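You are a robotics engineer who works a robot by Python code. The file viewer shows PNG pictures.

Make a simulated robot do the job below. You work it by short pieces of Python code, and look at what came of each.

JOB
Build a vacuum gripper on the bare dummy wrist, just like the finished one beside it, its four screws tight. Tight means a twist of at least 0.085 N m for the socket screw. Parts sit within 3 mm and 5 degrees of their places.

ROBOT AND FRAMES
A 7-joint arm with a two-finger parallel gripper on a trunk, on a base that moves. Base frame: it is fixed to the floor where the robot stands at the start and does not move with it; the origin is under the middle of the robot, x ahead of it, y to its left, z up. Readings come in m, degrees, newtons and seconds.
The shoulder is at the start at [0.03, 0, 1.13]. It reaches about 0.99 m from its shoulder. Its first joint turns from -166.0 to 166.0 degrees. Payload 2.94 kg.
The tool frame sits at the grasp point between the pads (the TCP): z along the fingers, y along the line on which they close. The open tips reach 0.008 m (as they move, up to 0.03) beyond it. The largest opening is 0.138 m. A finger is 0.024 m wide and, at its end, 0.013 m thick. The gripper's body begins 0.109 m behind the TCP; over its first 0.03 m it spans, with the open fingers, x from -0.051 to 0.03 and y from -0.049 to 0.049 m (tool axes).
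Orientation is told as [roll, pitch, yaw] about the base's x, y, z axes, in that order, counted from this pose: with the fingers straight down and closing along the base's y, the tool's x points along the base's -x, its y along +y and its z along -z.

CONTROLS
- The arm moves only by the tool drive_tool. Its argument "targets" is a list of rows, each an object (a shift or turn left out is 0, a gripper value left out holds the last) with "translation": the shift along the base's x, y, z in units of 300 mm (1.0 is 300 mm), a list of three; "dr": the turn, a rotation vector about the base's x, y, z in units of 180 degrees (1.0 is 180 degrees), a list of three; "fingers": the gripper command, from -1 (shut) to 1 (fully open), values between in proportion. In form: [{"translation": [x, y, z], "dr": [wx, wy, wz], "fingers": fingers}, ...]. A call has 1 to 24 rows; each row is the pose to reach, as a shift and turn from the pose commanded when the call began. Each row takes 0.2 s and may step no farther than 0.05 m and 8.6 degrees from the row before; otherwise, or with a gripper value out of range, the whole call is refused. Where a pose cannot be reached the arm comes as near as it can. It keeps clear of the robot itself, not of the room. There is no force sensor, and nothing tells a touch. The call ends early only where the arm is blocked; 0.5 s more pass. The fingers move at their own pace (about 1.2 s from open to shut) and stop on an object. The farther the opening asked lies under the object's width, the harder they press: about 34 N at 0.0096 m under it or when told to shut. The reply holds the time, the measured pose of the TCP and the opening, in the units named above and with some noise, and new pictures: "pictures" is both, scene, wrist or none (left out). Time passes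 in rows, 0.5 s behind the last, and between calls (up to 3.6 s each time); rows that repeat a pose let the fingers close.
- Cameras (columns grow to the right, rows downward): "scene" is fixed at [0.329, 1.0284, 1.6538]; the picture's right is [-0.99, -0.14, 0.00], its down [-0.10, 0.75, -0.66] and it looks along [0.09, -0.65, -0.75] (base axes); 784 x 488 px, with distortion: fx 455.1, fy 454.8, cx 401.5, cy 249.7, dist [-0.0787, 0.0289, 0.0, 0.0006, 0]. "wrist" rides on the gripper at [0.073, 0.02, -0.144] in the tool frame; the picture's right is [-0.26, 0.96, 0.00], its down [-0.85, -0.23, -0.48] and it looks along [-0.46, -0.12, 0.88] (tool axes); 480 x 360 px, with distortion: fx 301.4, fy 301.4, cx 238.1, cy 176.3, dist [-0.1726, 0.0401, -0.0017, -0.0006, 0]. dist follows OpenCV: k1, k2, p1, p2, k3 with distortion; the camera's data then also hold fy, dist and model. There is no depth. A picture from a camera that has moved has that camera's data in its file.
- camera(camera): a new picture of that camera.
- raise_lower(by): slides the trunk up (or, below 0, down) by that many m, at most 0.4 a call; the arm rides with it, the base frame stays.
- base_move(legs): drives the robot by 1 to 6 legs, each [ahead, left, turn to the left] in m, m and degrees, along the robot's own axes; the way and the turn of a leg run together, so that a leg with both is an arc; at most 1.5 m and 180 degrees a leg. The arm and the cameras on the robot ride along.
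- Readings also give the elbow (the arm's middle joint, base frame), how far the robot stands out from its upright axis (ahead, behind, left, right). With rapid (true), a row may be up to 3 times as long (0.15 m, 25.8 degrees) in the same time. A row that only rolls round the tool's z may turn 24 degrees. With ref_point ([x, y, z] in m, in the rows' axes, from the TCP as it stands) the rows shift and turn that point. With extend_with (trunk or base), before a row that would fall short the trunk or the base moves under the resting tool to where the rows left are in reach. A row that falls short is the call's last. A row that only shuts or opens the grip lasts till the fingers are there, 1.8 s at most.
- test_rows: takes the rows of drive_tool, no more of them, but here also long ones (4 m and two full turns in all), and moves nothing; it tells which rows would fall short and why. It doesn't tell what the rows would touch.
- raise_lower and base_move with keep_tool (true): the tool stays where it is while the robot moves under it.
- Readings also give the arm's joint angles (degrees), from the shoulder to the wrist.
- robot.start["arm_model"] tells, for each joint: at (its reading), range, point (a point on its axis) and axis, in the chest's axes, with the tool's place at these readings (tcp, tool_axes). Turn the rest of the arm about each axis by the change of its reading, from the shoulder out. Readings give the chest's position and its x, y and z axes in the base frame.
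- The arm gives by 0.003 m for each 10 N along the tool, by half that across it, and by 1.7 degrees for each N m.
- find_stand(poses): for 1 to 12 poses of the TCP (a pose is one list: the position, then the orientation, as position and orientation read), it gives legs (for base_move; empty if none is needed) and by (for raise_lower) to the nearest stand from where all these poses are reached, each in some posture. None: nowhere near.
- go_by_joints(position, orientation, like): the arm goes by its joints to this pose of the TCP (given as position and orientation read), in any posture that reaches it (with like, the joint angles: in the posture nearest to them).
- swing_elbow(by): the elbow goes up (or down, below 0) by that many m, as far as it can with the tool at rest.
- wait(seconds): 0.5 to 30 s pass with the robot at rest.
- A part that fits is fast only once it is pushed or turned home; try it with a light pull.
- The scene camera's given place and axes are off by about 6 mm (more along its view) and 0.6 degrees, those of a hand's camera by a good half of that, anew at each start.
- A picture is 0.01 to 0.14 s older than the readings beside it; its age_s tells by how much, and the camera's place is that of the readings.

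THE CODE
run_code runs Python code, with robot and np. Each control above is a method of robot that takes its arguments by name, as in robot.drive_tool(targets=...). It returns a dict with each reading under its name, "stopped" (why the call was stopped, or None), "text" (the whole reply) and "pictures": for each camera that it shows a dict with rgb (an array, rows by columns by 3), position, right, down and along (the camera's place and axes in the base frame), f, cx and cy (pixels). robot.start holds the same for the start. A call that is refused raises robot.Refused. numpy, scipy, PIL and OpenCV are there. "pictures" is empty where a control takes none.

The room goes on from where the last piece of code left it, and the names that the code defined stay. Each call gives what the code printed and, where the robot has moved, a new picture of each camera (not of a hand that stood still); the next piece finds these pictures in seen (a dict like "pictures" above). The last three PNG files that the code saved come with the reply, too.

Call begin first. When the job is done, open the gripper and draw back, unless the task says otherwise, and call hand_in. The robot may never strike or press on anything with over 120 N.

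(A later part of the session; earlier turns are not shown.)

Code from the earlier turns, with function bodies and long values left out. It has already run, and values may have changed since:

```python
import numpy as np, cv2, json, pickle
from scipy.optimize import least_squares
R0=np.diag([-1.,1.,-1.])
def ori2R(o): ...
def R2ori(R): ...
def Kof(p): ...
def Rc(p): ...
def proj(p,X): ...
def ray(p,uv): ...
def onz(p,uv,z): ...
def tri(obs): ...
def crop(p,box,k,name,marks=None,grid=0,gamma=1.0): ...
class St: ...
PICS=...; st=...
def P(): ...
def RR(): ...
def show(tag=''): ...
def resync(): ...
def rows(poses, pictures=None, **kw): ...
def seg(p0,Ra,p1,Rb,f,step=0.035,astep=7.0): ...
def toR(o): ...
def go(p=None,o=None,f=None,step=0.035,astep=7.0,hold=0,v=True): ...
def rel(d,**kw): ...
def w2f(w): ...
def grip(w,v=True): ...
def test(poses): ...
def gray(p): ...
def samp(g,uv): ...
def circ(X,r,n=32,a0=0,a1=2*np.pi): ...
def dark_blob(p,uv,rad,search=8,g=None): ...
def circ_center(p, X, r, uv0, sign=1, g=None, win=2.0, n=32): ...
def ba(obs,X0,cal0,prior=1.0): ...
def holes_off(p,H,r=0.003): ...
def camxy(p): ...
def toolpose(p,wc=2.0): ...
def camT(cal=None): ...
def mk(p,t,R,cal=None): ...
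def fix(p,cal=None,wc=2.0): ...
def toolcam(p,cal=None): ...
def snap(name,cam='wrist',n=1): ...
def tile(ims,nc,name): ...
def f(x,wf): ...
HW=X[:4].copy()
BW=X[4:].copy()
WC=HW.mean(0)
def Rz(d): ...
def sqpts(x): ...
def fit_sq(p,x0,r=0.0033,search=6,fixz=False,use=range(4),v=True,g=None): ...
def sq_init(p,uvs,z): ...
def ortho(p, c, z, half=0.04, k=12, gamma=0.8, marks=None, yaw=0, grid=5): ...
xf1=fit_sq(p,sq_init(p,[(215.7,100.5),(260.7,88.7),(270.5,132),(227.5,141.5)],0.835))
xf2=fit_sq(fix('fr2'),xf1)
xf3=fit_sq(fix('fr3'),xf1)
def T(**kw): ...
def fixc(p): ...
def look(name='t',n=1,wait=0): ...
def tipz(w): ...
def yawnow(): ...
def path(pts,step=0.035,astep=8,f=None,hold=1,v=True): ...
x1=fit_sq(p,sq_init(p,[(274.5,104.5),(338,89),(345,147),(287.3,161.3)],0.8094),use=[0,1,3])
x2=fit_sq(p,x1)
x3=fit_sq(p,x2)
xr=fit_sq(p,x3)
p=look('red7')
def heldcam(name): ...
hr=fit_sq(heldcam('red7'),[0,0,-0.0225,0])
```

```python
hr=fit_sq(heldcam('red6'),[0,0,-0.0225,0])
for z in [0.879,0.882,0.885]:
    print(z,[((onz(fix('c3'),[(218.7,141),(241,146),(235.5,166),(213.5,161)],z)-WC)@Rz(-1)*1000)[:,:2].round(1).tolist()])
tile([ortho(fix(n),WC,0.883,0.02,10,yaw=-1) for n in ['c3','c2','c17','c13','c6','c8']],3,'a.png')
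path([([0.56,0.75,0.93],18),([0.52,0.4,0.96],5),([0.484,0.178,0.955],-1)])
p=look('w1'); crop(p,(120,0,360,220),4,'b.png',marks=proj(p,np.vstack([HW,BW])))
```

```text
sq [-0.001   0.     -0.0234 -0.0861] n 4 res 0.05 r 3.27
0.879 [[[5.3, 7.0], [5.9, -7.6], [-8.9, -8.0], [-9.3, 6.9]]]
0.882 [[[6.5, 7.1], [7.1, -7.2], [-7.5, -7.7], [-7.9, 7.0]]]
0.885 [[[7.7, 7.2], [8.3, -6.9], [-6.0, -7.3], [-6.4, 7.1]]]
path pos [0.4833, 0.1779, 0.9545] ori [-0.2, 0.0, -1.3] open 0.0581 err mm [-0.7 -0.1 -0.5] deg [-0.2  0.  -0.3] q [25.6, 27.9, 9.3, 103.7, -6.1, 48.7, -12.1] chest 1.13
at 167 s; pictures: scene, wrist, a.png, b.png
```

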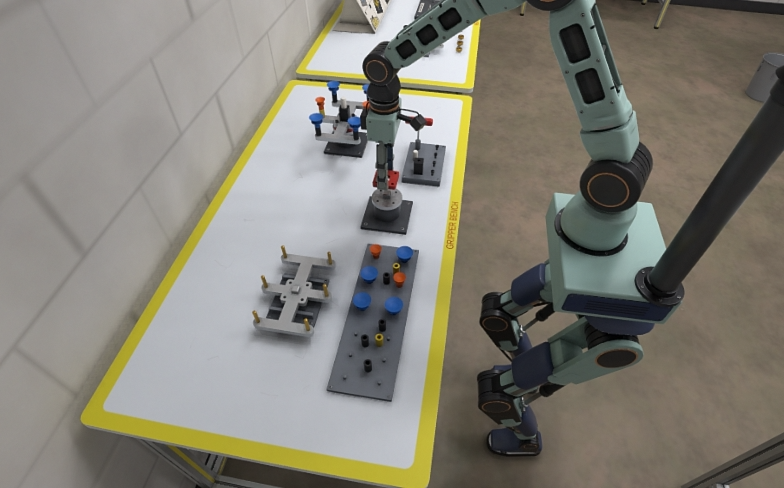

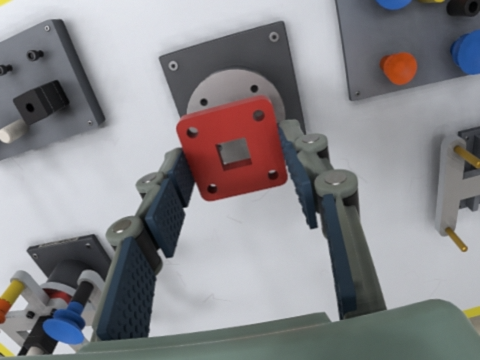

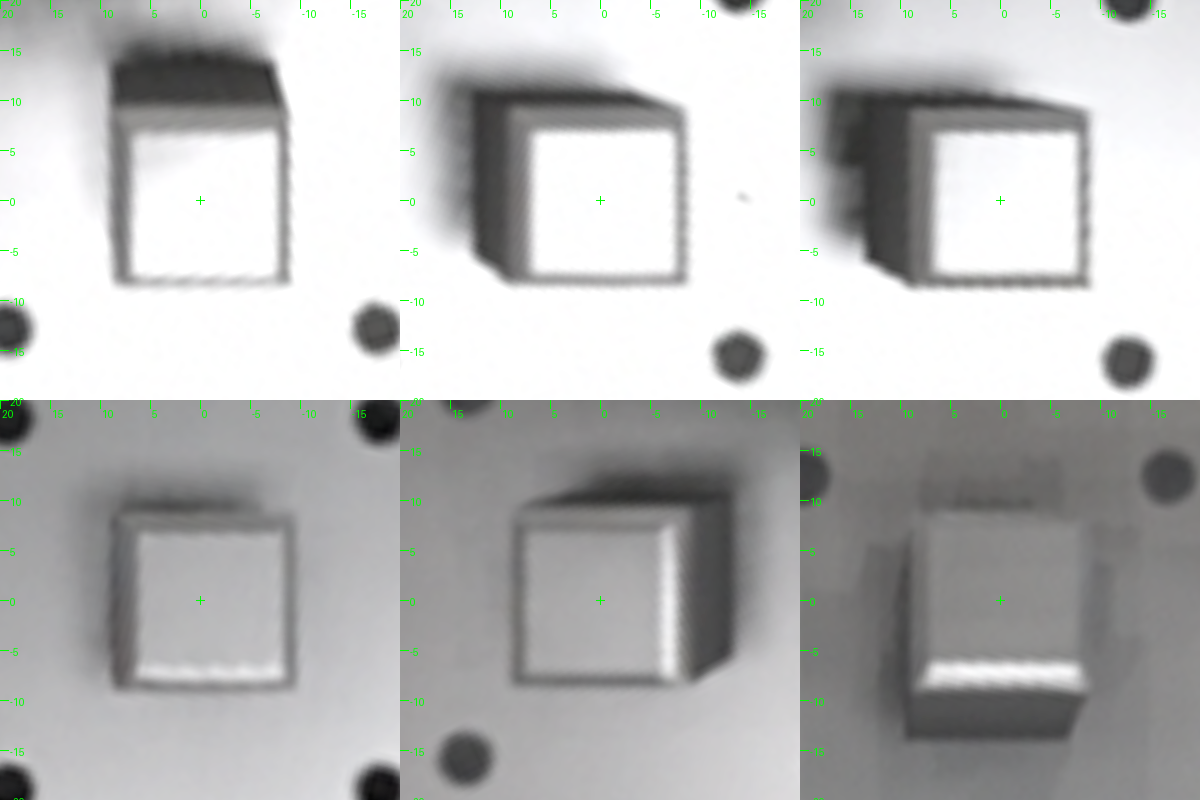

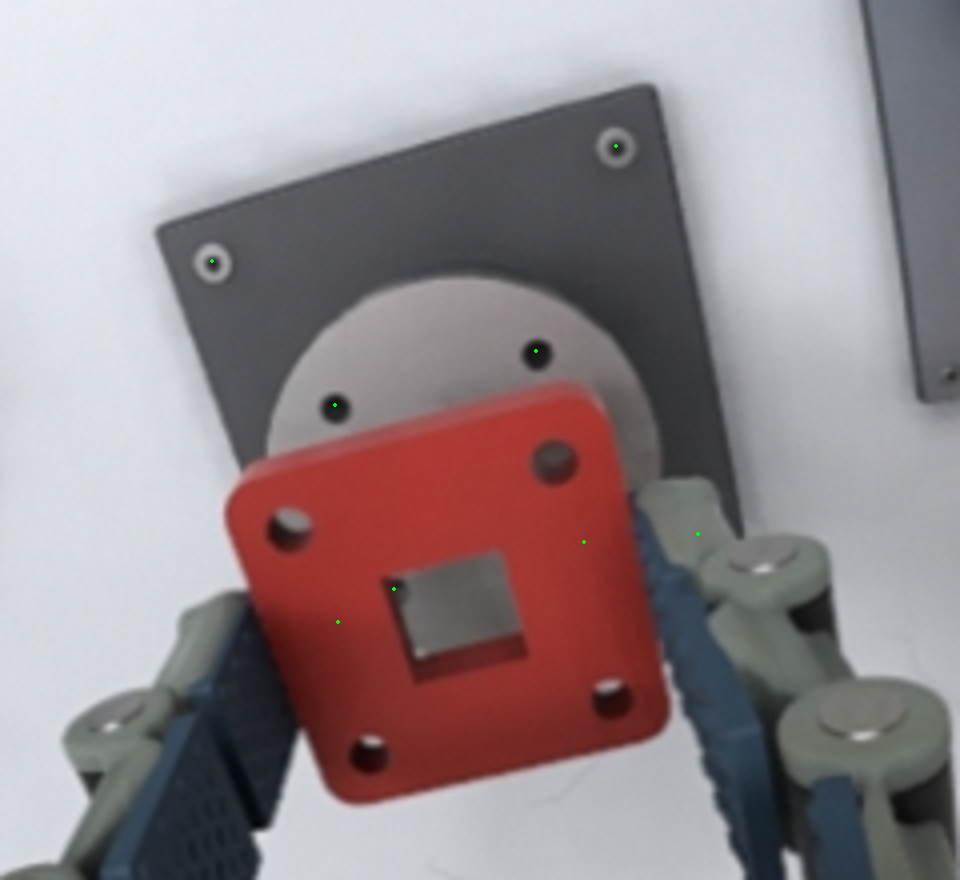

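```python
src7=r'''
def find_marks(p,marks,search=5):
    # marks: list of (X, r, sign) ; returns list of (X,uv)
    g=gray(p); O=[]
    for X,r in marks:
        u0=proj(p,X)[0]; rp=np.linalg.norm(u0-proj(p,X+r*p['right'])[0])
        uv=dark_blob(p,u0,max(rp*0.9,1.8),search,g)
        if uv is None: continue
        uv,dr,sd=circ_center(p,X,r,uv,1,g,win=1.5 if r<0.0025 else 2.0)
        if sd<0.3 and abs(dr)<0.8: O.append((X,uv))
    return O
def locate(p,marks,search=5,v=True,zs=0.001):
    # returns d: (true hand) - (commanded hand) in the marks' frame; and yaw error in degrees
    O=find_marks(p,marks,search)
    def f(y):
        q=mk(p,p['t']+y[:3],Rz(y[3])@p['Rt'])
        return np.concatenate([(proj(q,X)[0]-uv)/0.1 for X,uv in O]+[[y[0]/0.003,y[1]/0.003,y[2]/zs,y[3]/0.15]])
    s=least_squares(f,np.zeros(4),x_scale=[.001,.001,.001,.1],loss='soft_l1',f_scale=2)
    if v: print('locate n',len(O),'d mm',(s.x[:3]*1000).round(2),'yaw %.2f'%s.x[3],'res %.2f'%(np.std(s.fun[:-4])*0.1))
    return s.x[:3],s.x[3]
'''
open('h7.py','w').write(src7); exec(src7)
MB=[(BW[0],0.0019),(BW[1],0.0019)]; MH=[(h,0.003) for h in HW]
d,_=locate(p,MB+MH[:2])
tgt=WC+[0.001,0,0]
go([tgt[0]-d[0],tgt[1]-d[1],0.918],-0.9,step=0.012,hold=1)
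p=look('w2'); d,_=locate(p,MB)
crop(p,(140,20,340,220),5,'a.png',marks=proj(p,np.vstack([HW,BW])-d))
print(st.C+d-tgt)
```

```text
locate n 4 d mm [-0.62 -0.08 -0.59] yaw -0.03 res 0.07
go pos [0.4817, 0.1785, 0.919] ori [0.2, 0.0, -1.2] open 0.0581 err mm [-0.2 -0.4  1. ] deg [ 0.2 -0.  -0.3] q [25.5, 31.4, 8.9, 105.2, -6.4, 43.9, -12.1] chest 1.13 
locate n 2 d mm [-0.03  0.37  0.13] yaw -0.16 res 0.02
[0.0006 0.0004 0.0486]
at 168 s; pictures: scene, wrist, a.png
```

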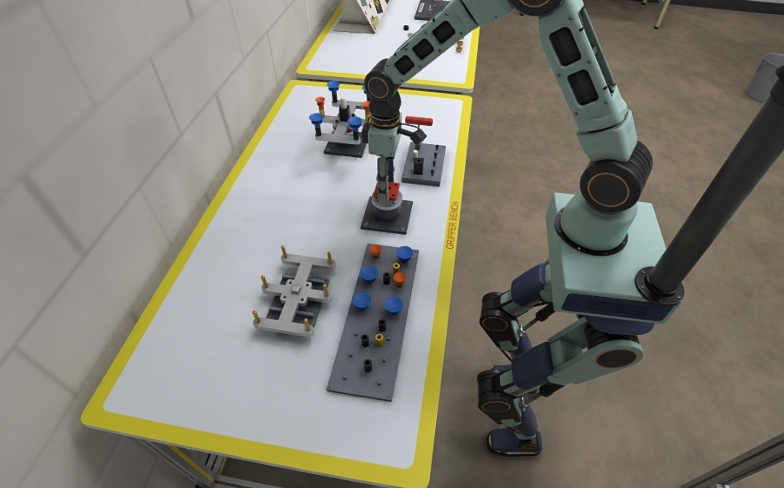

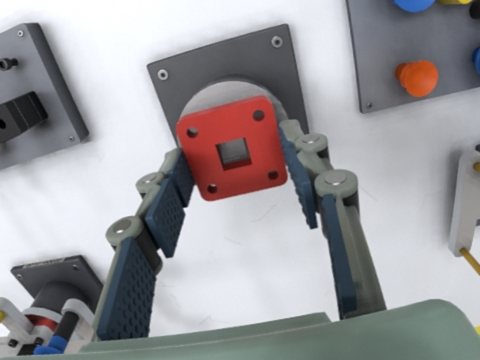

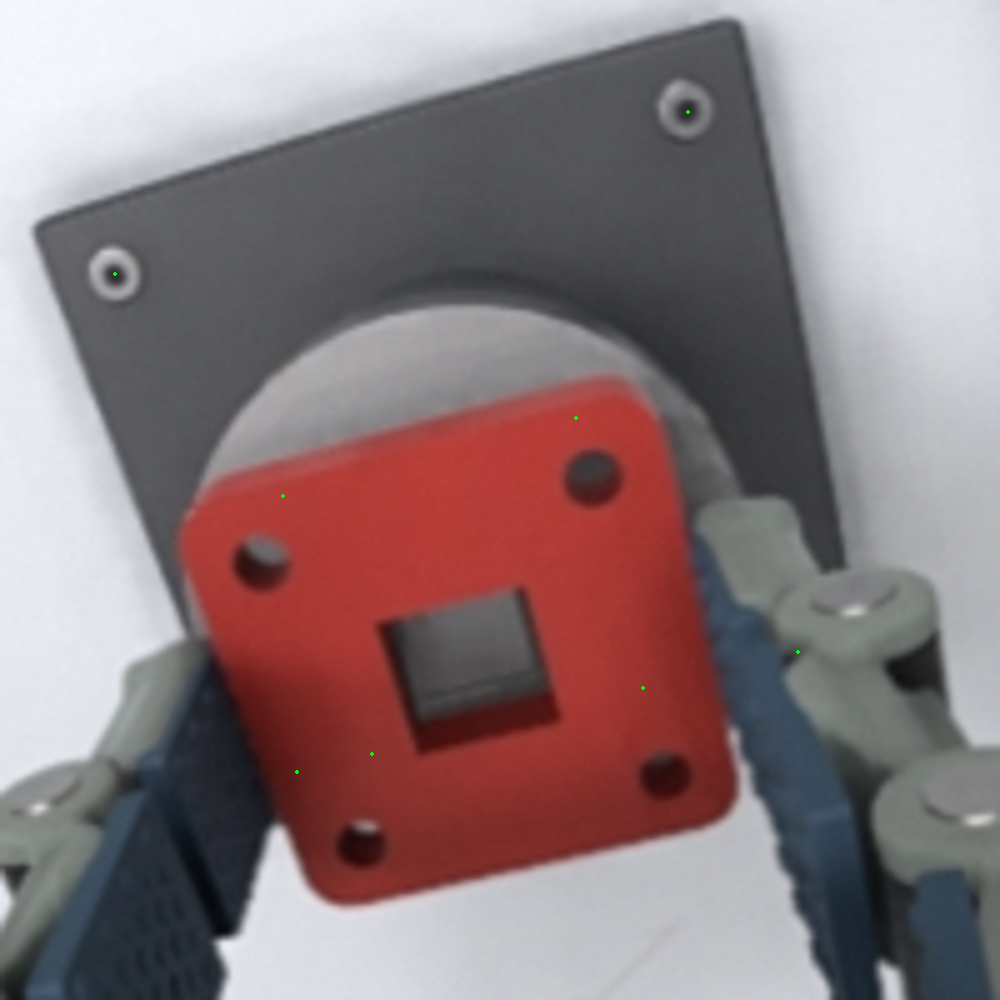

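```python
rel([-0.0005,-0.0003,0],v=False)
for z in [0.914,0.911,0.907,0.903,0.901,0.8995]:
    go([st.C[0],st.C[1],z],step=0.002,v=False); p=look('w3'); d,_=locate(p,MB,zs=0.003); show('%.4f'%z)
    if d[2]>0.002 and (P()-st.C)[2]>0.0015: break
crop(p,(140,20,340,220),5,'a.png')
```

```text
locate n 2 d mm [-0.14  0.56  0.16] yaw -0.12 res 0.02
0.9140 pos [0.4815, 0.178, 0.9144] ori [0.2, -0.1, -1.2] open 0.0581 err mm [ 0.1 -0.6  0.4] deg [ 0.2 -0.1 -0.3] q [25.5, 31.7, 8.8, 105.5, -6.4, 43.2, -12.1] chest 1.13 
locate n 2 d mm [ 0.18  0.53 -0.1 ] yaw -0.15 res 0.02
0.9110 pos [0.482, 0.1784, 0.9109] ori [0.2, 0.0, -1.2] open 0.0581 err mm [ 0.6 -0.2 -0.1] deg [ 0.2 -0.  -0.3] q [25.4, 32.2, 8.7, 105.4, -6.5, 42.9, -12.0] chest 1.13 
locate n 2 d mm [0.07 0.51 0.18] yaw -0.15 res 0.02
0.9070 pos [0.4815, 0.1793, 0.9066] ori [0.2, 0.0, -1.2] open 0.0581 err mm [ 0.1  0.7 -0.4] deg [ 0.2 -0.  -0.3] q [25.3, 32.5, 8.7, 105.5, -6.6, 42.5, -12.0] chest 1.13 
locate n 2 d mm [0.05 0.51 0.4 ] yaw -0.19 res 0.02
0.9030 pos [0.4818, 0.1792, 0.9027] ori [0.2, 0.0, -1.2] open 0.0581 err mm [ 0.4  0.6 -0.3] deg [ 0.2 -0.  -0.3] q [25.2, 32.9, 8.6, 105.6, -6.7, 41.9, -11.9] chest 1.13 
locate n 2 d mm [0.02 0.53 1.74] yaw -0.12 res 0.02
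0.9010 pos [0.4818, 0.1793, 0.9022] ori [0.2, -0.2, -1.2] open 0.0581 err mm [0.4 0.7 1.2] deg [ 0.2 -0.2 -0.3] q [25.3, 33.0, 8.6, 105.7, -6.6, 41.7, -11.9] chest 1.1302 
locate n 2 d mm [0.08 0.55 3.18] yaw -0.10 res 0.01
0.8995 pos [0.4818, 0.1792, 0.9022] ori [0.2, -0.2, -1.2] open 0.0581 err mm [0.4 0.6 2.7] deg [ 0.2 -0.2 -0.3] q [25.3, 33.0, 8.6, 105.7, -6.7, 41.7, -11.9] chest 1.1302
at 172 s; pictures: scene, wrist, a.png
```

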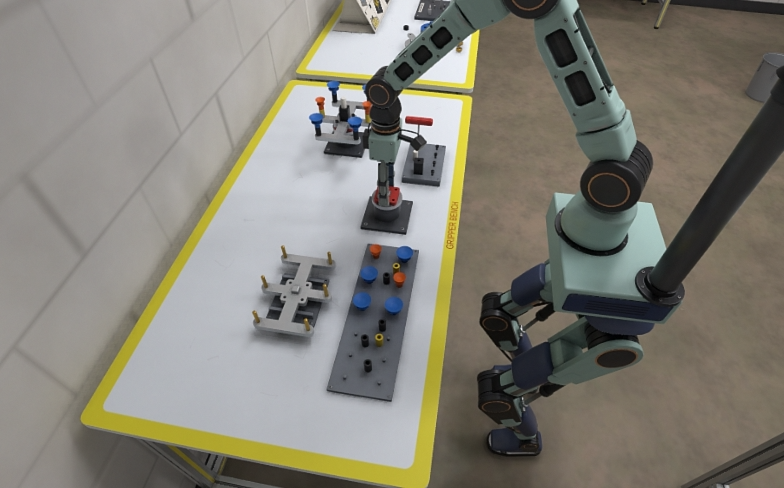

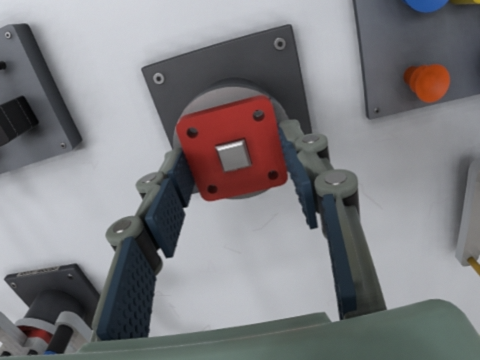

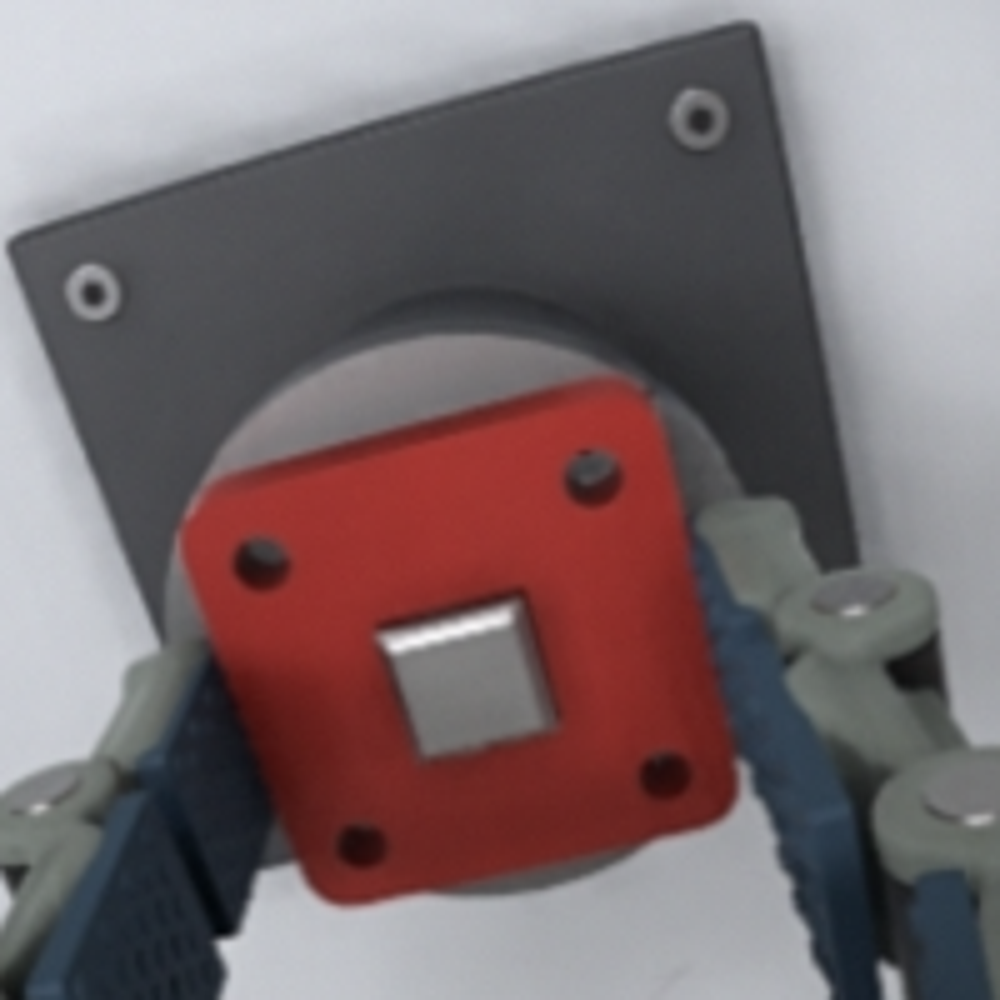

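```python
go([st.C[0],st.C[1],0.902],v=False); grip(0.075,v=False); rel([0,0,0.02],step=0.01,v=False); grip(0.11,v=False)
p=look('w4'); d,_=locate(p,MB,zs=0.003); x=fit_sq(p,[*WC[:2],0.8795,-1]); print(x[:3]+d-WC)
crop(p,(140,20,340,220),5,'a.png')
# side view of the frame for its thickness
p=fix('tr3'); xf=(xf1+xf2+xf3)/3
M=[xf[:3]+Rz(xf[3])@np.array([-0.081,0,dz]) for dz in [0,-0.010,-0.012,-0.014,-0.016]]+[xf[:3]+Rz(xf[3])@np.array([-0.015,y,dz]) for y in(-0.07,-0.06) for dz in [0,-0.010,-0.012,-0.014]]
crop(p,(230,160,390,270),7,'b.png',marks=proj(p,M))
```

```text
locate n 2 d mm [-0.    0.68 -0.78] yaw -0.14 res 0.02
sq [ 0.4802  0.1785  0.8805 -1.0351] n 4 res 0.07 r 3.20
[-0.      0.0004  0.0102]
at 175 s; pictures: scene, wrist, a.png, b.png
```

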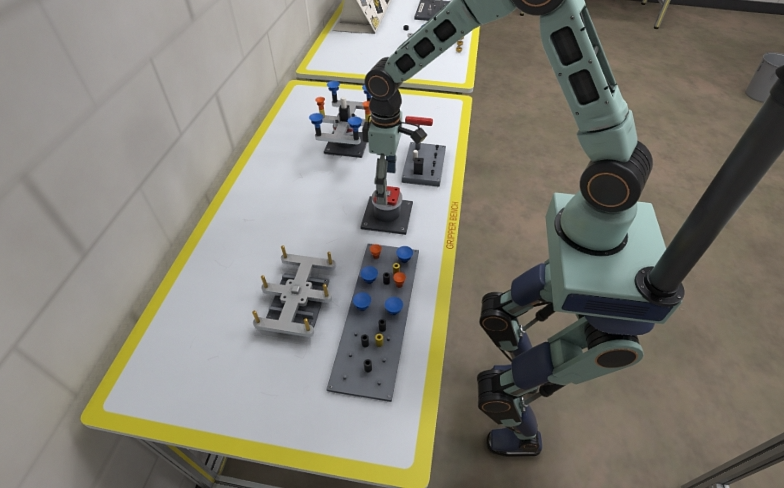

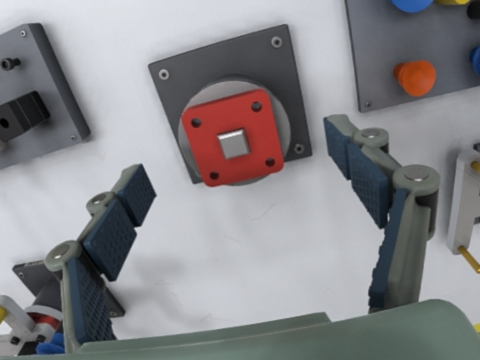

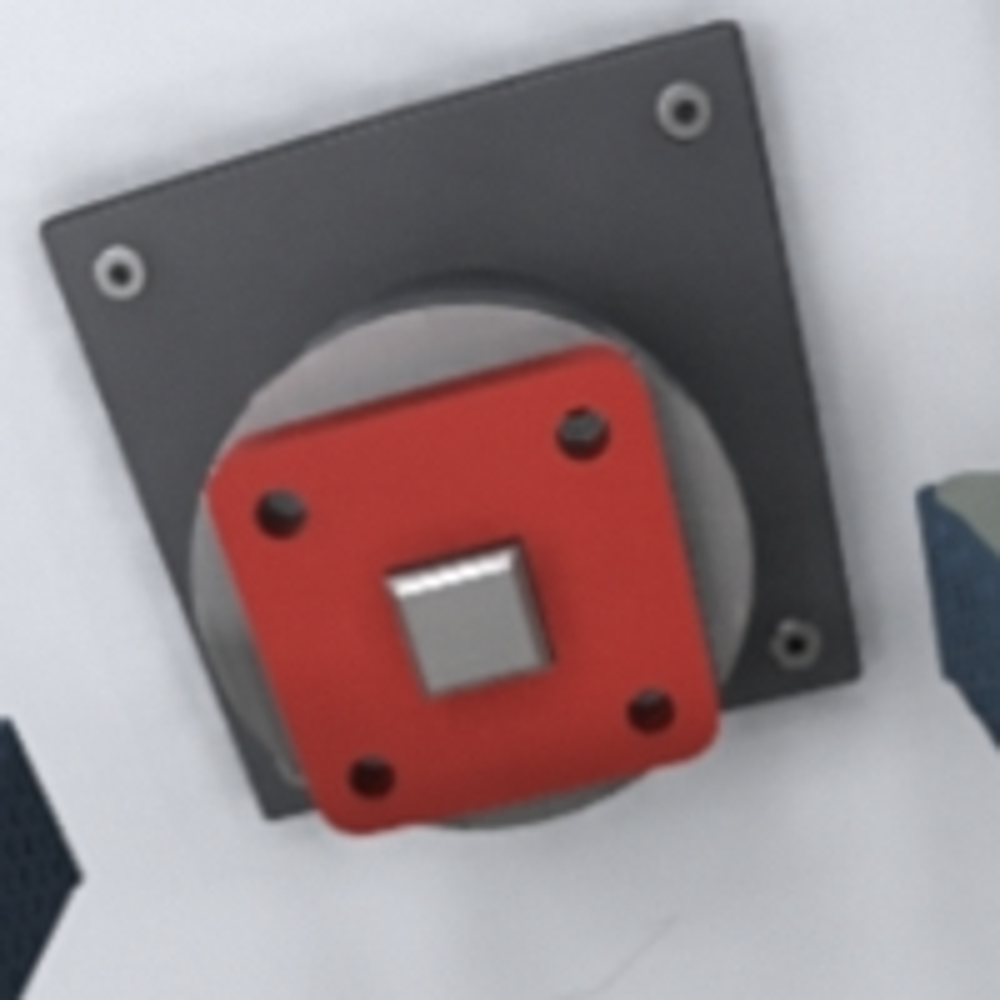

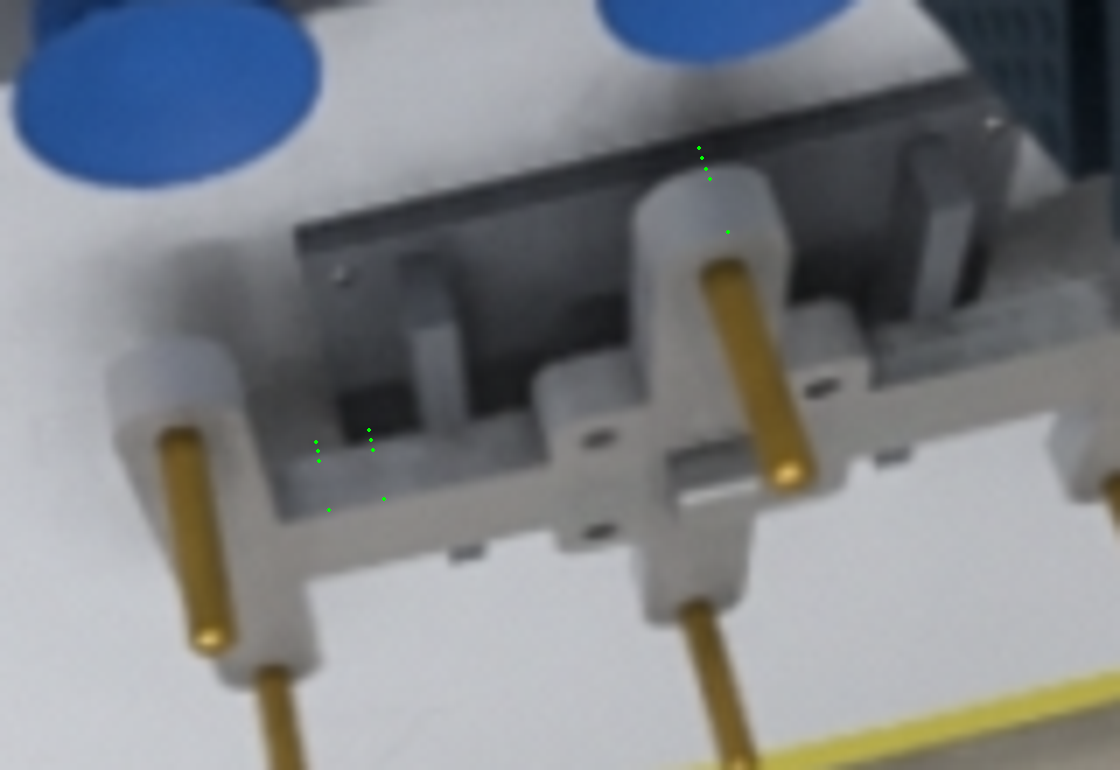

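```python
path([([0.482,0.18,0.96],-1),([xf[0],xf[1],0.96],-1),([xf[0],xf[1],0.91],-1)],f=1)
p=look('fr4'); x=fit_sq(p,xf)
grip(0.030,v=False)
go([x[0],x[1],0.882],x[3]+0.2,step=0.01,hold=1)
p=look('fr5'); x5=fit_sq(p,x,use=[0,1,3])
crop(p,(140,50,340,250),5,'a.png',marks=proj(p,sqpts(x5)))
tile([ortho(fix(n),xx,xx[2]+0.010,0.02,10,yaw=-1) for n,xx in [('fr1',xf1),('fr2',xf2),('fr3',xf3)]],3,'b.png')
```

```text
path pos [0.6342, 0.4757, 0.9103] ori [0.2, -0.1, -1.2] open 0.1378 err mm [-1.5 -0.   0.3] deg [ 0.2 -0.1 -0.2] q [-7.5, 52.5, 10.8, 67.4, -9.7, 60.8, 20.1] chest 1.1298 
sq [ 0.637   0.4745  0.8352 -0.8942] n 4 res 0.05 r 3.27
go pos [0.6366, 0.4746, 0.8818] ori [0.2, 0.0, -0.7] open 0.0296 err mm [-0.4  0.1 -0.2] deg [ 0.2 -0.  -0. ] q [-7.4, 54.9, 10.6, 67.5, -9.9, 58.4, 19.4] chest 1.1298 
sq [ 0.6368  0.4758  0.835  -1.0924] n 2 res 0.00 r 3.30
at 181 s; pictures: scene, wrist, a.png, b.png
```

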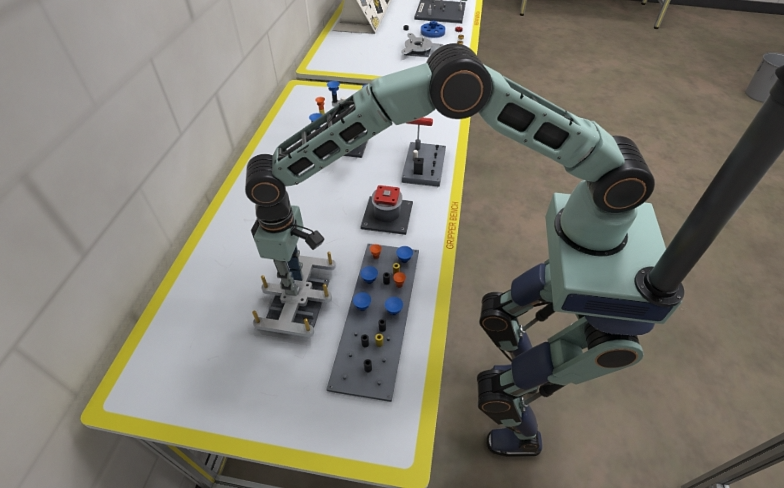

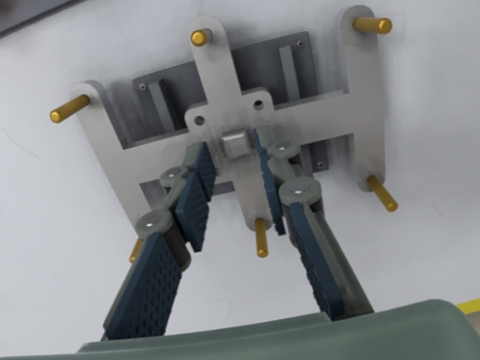

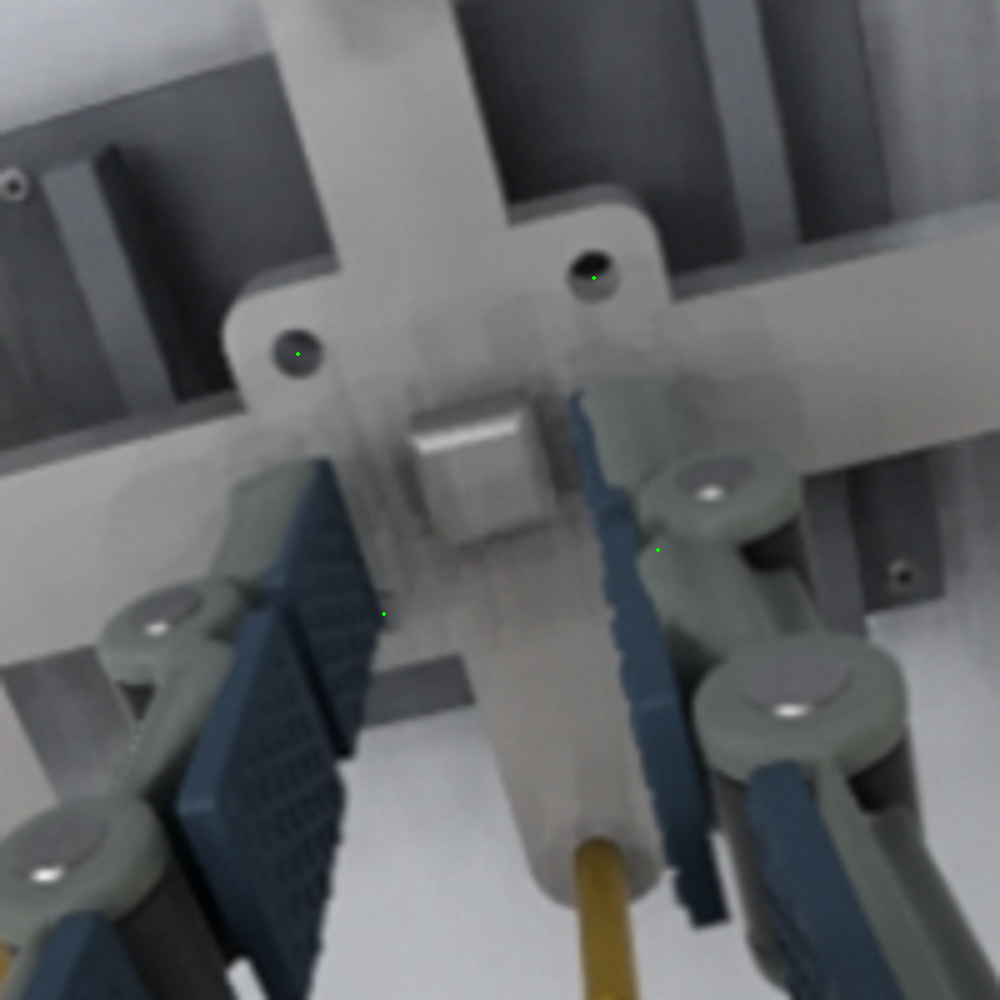

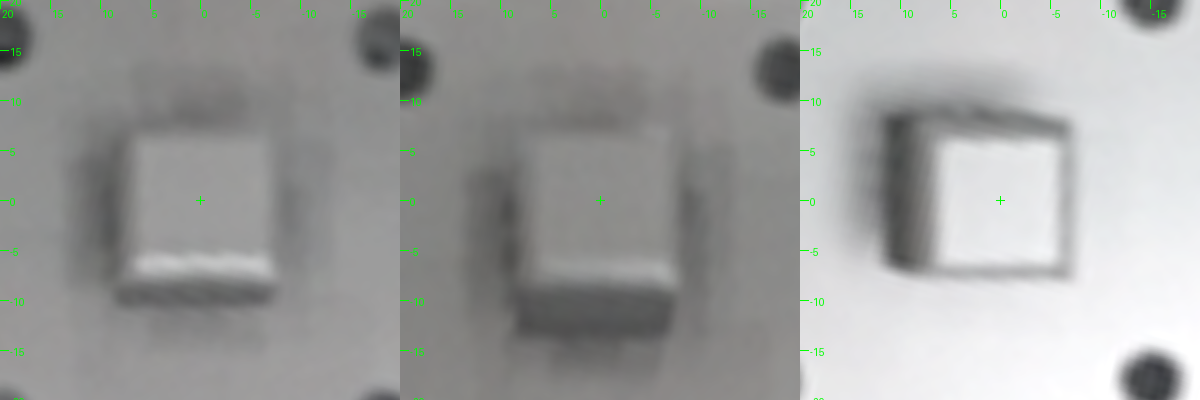

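```python
go([0.6366,0.4756,0.868],-0.9,step=0.005,v=False); grip(0.022,v=False)
go([0.6366,0.4756,0.8652],step=0.002)
p=look('fr6'); x6=fit_sq(p,x5,use=[0,1])
grip(0.004); p=look('fr7'); x7=fit_sq(p,x5,use=[0,1])
rel([0,0,0.008],step=0.002,hold=2)
p=look('fr8'); x8=fit_sq(p,x5+[0,0,0.007,0],use=[0,1])
crop(p,(140,50,340,250),5,'a.png',marks=proj(p,sqpts(x8)))
```

```text
go pos [0.6355, 0.4755, 0.8651] ori [0.2, -0.1, -0.8] open 0.0214 err mm [-1.1 -0.1 -0.1] deg [ 0.2 -0.1  0.1] q [-7.7, 56.3, 10.3, 67.6, -10.1, 56.8, 19.7] chest 1.1298 
sq [ 0.6364  0.4755  0.835  -1.2186] n 2 res 0.00 r 3.31
grip pos [0.6355, 0.4755, 0.865] ori [0.2, -0.1, -0.8] open 0.0162 err mm [-1.1 -0.1 -0.2] deg [ 0.2 -0.1  0.1] q [-7.7, 56.4, 10.3, 67.6, -10.1, 56.8, 19.7] chest 1.1298 
sq [ 0.6363  0.4756  0.8351 -1.1932] n 2 res 0.00 r 3.33
go pos [0.6365, 0.4764, 0.873] ori [0.2, 0.0, -0.8] open 0.0162 err mm [-0.1  0.8 -0.2] deg [ 0.2 -0.   0.1] q [-7.7, 55.6, 10.4, 67.6, -9.9, 57.5, 19.6] chest 1.1286 
sq [ 0.6363  0.4756  0.8432 -1.1862] n 2 res 0.00 r 3.31
at 186 s; pictures: scene, wrist, a.png
```

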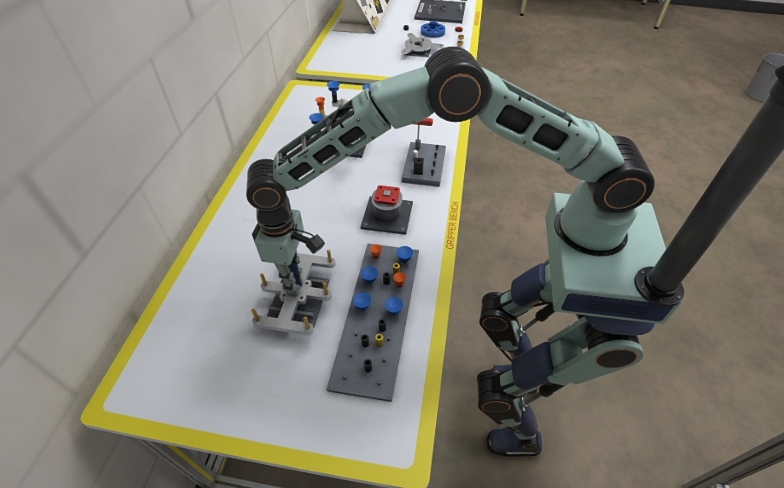

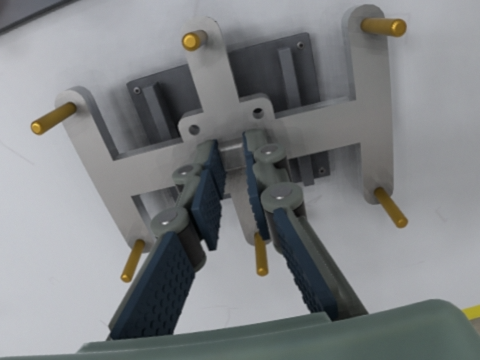

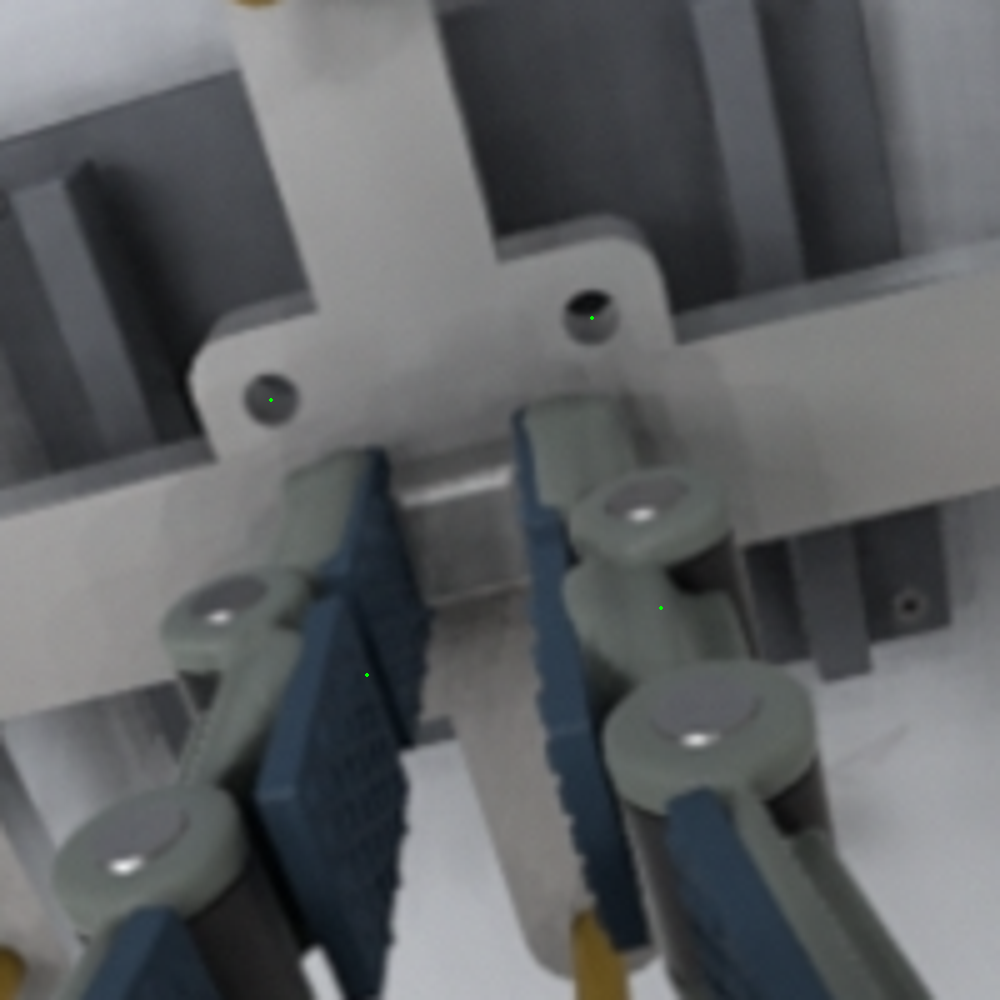

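```python
go([0.6366,0.4756,0.95],step=0.01,v=False)
go([WC[0]+0.0003,WC[1],0.95],step=0.015,hold=1)
go([WC[0]+0.0003,WC[1],0.930],step=0.005,hold=1)
p=look('w5'); d,yw=locate(p,MB,zs=0.002)
hf=fit_sq(heldcam('w5'),[0,0,-0.030,0],use=[0,1])
hc=heldcam('w5')
PINS=np.array([[-55,-90,36],[-70,0,36],[-55,90,36],[55,-90,36],[70,0,36],[55,90,36]])/1000.
crop(p,(0,0,480,300),3,'a.png',marks=np.vstack([proj(p,BW-d),proj(hc,PINS+[-0.0003,0,-0.030])]))
```

```text
go pos [0.4792, 0.1802, 0.9499] ori [0.2, 0.0, -0.8] open 0.0162 err mm [-1.3  1.4 -0.1] deg [ 0.2 -0.   0.1] q [26.5, 28.1, 10.1, 104.4, -6.1, 48.1, -12.8] chest 1.1291 
go pos [0.4809, 0.1792, 0.9298] ori [0.2, 0.0, -0.8] open 0.0162 err mm [ 0.4  0.4 -0.2] deg [ 0.2 -0.   0.1] q [26.1, 30.0, 9.7, 105.2, -6.5, 45.4, -12.4] chest 1.1291 
locate n 2 d mm [-0.1   1.02 -0.64] yaw 0.11 res 0.02
sq [-0.0004 -0.     -0.0299 -0.2659] n 2 res 0.00 r 3.32
at 194 s; pictures: scene, wrist, a.png
```

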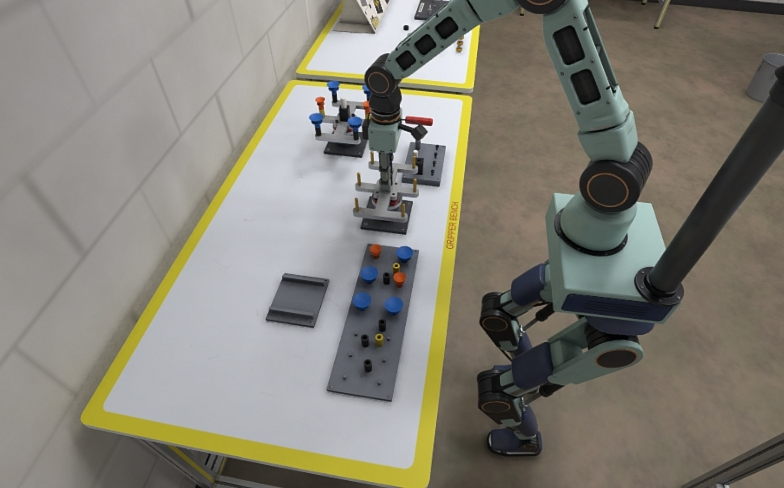

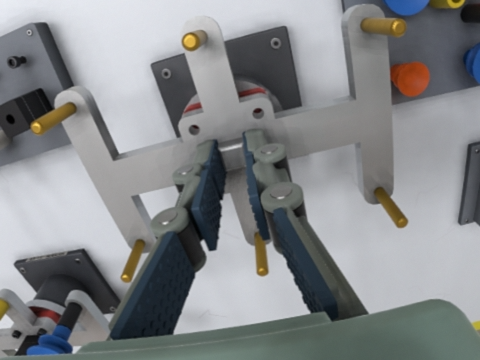

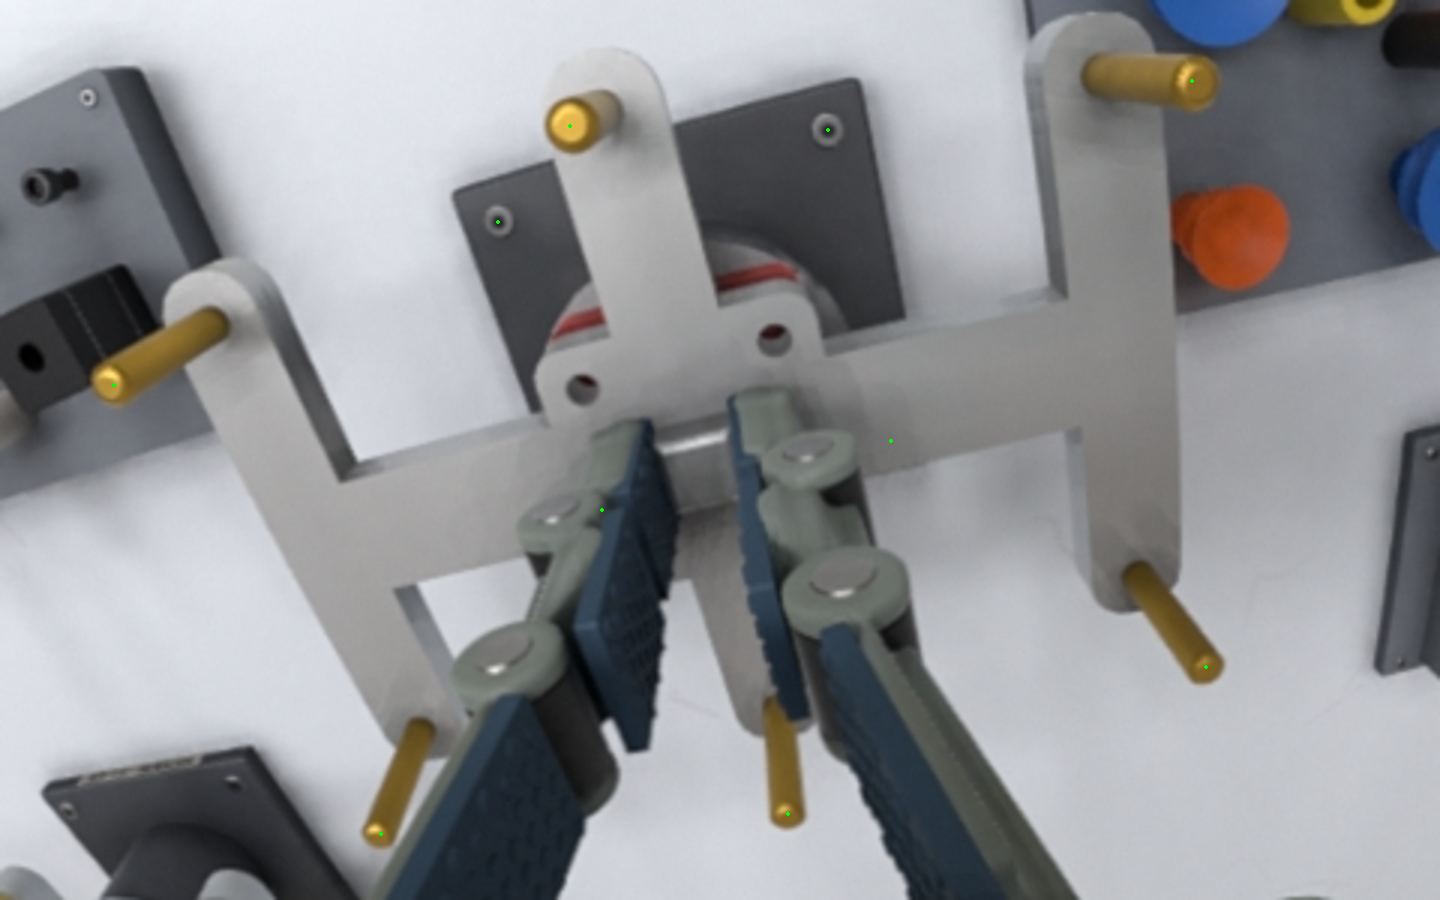

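```python
rel([0.0001,-0.0009,0],v=False)
for z in [0.9275,0.925,0.923,0.9215,0.920,0.9185]:
    go([st.C[0],st.C[1],z],step=0.002,v=False); p=look('w6'); d,_=locate(p,MB,zs=0.003); show('%.4f true %s'%(z,(st.C+d-WC).round(4)))
    if d[2]>0.0017 and (P()-st.C)[2]>0.001: break
hf=fit_sq(heldcam('w6'),[0,0,-0.030,0],use=[0,1])
crop(p,(140,20,340,220),5,'a.png')
```

```text
locate n 2 d mm [-0.35  0.53 -0.82] yaw 0.14 res 0.02
0.9275 true [ 0.     -0.0004  0.0572] pos [0.4798, 0.1777, 0.9273] ori [0.3, -0.2, -0.8] open 0.0162 err mm [-0.8 -0.2 -0.2] deg [ 0.3 -0.2  0.1] q [26.2, 30.3, 9.6, 105.3, -6.6, 45.0, -12.5] chest 1.1291 
locate n 2 d mm [-0.04  0.32 -0.21] yaw 0.14 res 0.02
0.9250 true [ 0.0004 -0.0006  0.0553] pos [0.4804, 0.1781, 0.925] ori [0.1, -0.1, -0.8] open 0.0162 err mm [-0.2  0.2  0. ] deg [ 0.1 -0.1  0.1] q [26.2, 30.5, 9.6, 105.2, -6.6, 44.8, -12.5] chest 1.1291 
locate n 2 d mm [ 0.21  0.86 -0.02] yaw 0.13 res 0.02
0.9230 true [ 0.0006 -0.      0.0535] pos [0.4807, 0.178, 0.9224] ori [0.2, -0.2, -0.8] open 0.0162 err mm [ 0.1  0.1 -0.6] deg [ 0.2 -0.2  0.1] q [26.2, 30.7, 9.6, 105.2, -6.6, 44.6, -12.5] chest 1.1291 
locate n 2 d mm [ 0.26  0.78 -0.01] yaw 0.09 res 0.01
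0.9215 true [ 0.0007 -0.0001  0.052 ] pos [0.4808, 0.1786, 0.9219] ori [0.1, -0.1, -0.8] open 0.0162 err mm [0.2 0.7 0.4] deg [ 0.1 -0.1  0.1] q [26.1, 30.9, 9.5, 105.3, -6.7, 44.4, -12.4] chest 1.1291 
locate n 2 d mm [0.07 0.74 1.27] yaw 0.13 res 0.02
0.9200 true [ 0.0005 -0.0002  0.0518] pos [0.4805, 0.1786, 0.9219] ori [0.1, -0.2, -0.8] open 0.0162 err mm [-0.1  0.7  1.9] deg [ 0.1 -0.2  0.1] q [26.1, 30.9, 9.5, 105.3, -6.7, 44.3, -12.4] chest 1.1292 
locate n 2 d mm [0.06 0.75 2.83] yaw 0.11 res 0.02
0.9185 true [ 0.0005 -0.0002  0.0518] pos [0.4805, 0.1786, 0.9218] ori [0.1, -0.2, -0.8] open 0.0162 err mm [-0.1  0.7  3.3] deg [ 0.1 -0.2  0.1] q [26.1, 30.9, 9.5, 105.3, -6.7, 44.3, -12.3] chest 1.1292 
sq [-0.0003 -0.     -0.03   -0.2161] n 2 res 0.00 r 3.32
at 197 s; pictures: scene, wrist, a.png
```

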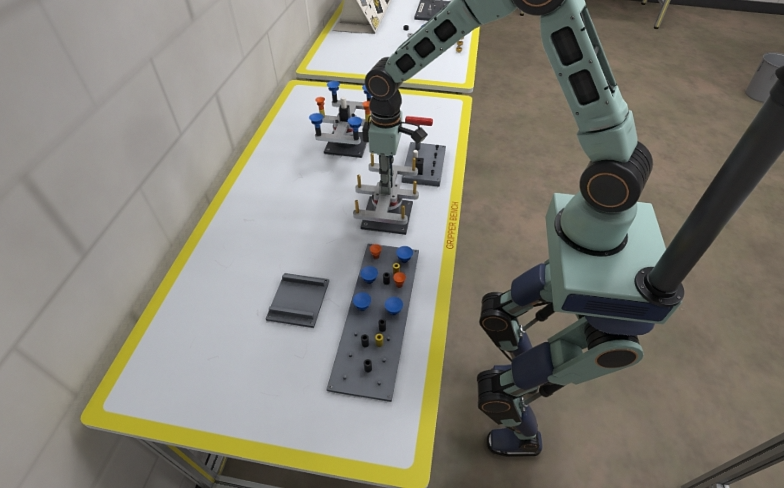

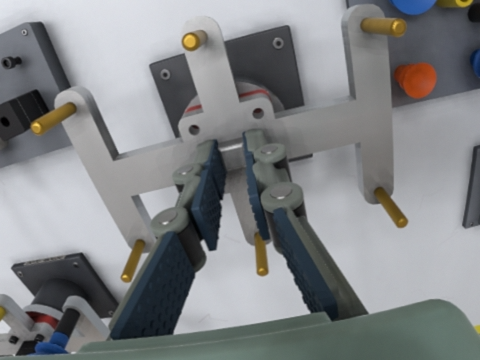

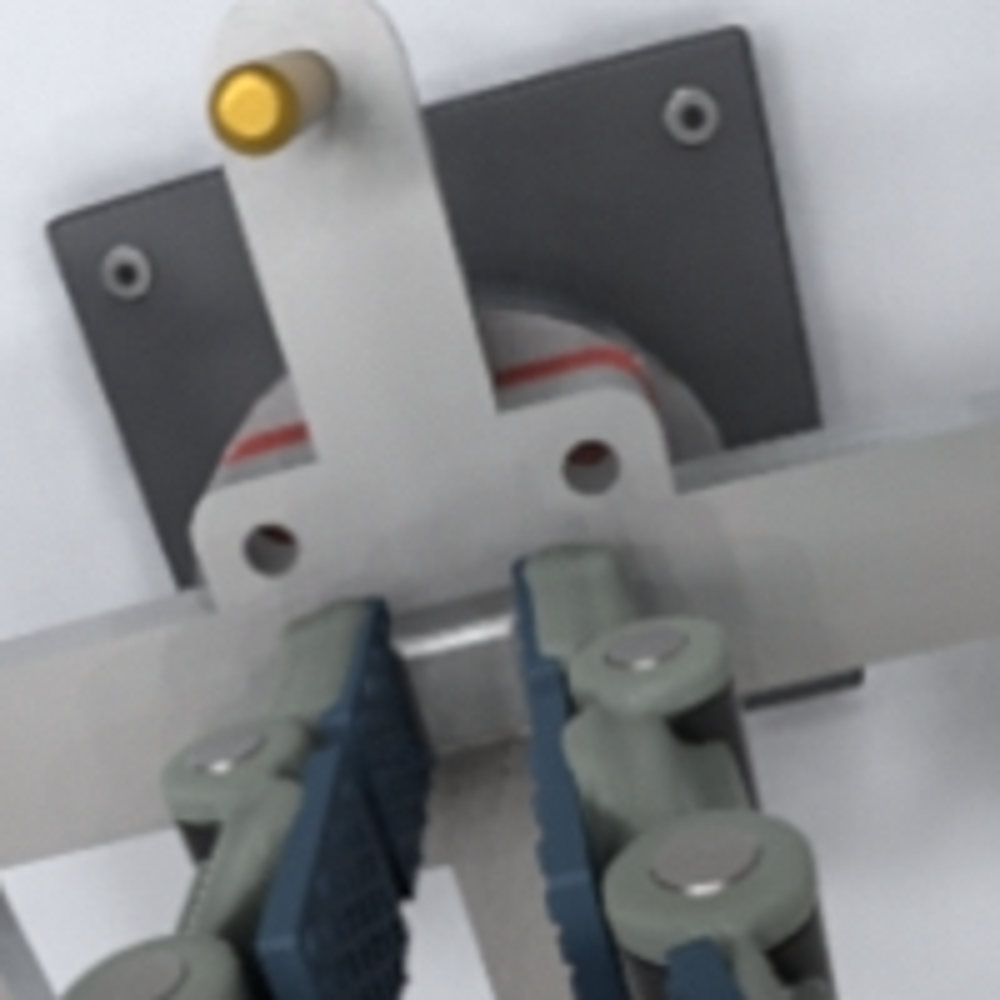

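```python
go([st.C[0],st.C[1],0.921],v=False); grip(0.028,v=False); rel([0,0,0.03],step=0.008,v=False); grip(0.1,v=False)
p=look('w7'); d,yw=locate(p,MB,zs=0.003); x=fit_sq(p,[*WC[:2],0.8915,-1]); print(x[:3]+d-WC,x[3]+yw)
go([0.495,0.175,0.95],v=False,hold=1)
p=look('w8'); d,yw=locate(p,MB,zs=0.003); x=fit_sq(p,[*WC[:2],0.8915,-1]); print(x[:3]+d-WC,x[3]+yw)
crop(p,(140,20,340,220),5,'a.png')
```

```text
locate n 2 d mm [ 0.22  0.93 -0.59] yaw 0.11 res 0.02
sq [ 0.4803  0.1777  0.8912 -1.1406] n 4 res 0.06 r 3.30
[ 0.0003 -0.0001  0.0211] -1.032790893339644
locate n 2 d mm [-0.03  0.74 -0.32] yaw 0.09 res 0.01
sq [ 0.4804  0.178   0.8916 -1.1221] n 4 res 0.04 r 3.31
[ 0.0001 -0.0001  0.0218] -1.031937907874589
at 202 s; pictures: scene, wrist, a.png
```

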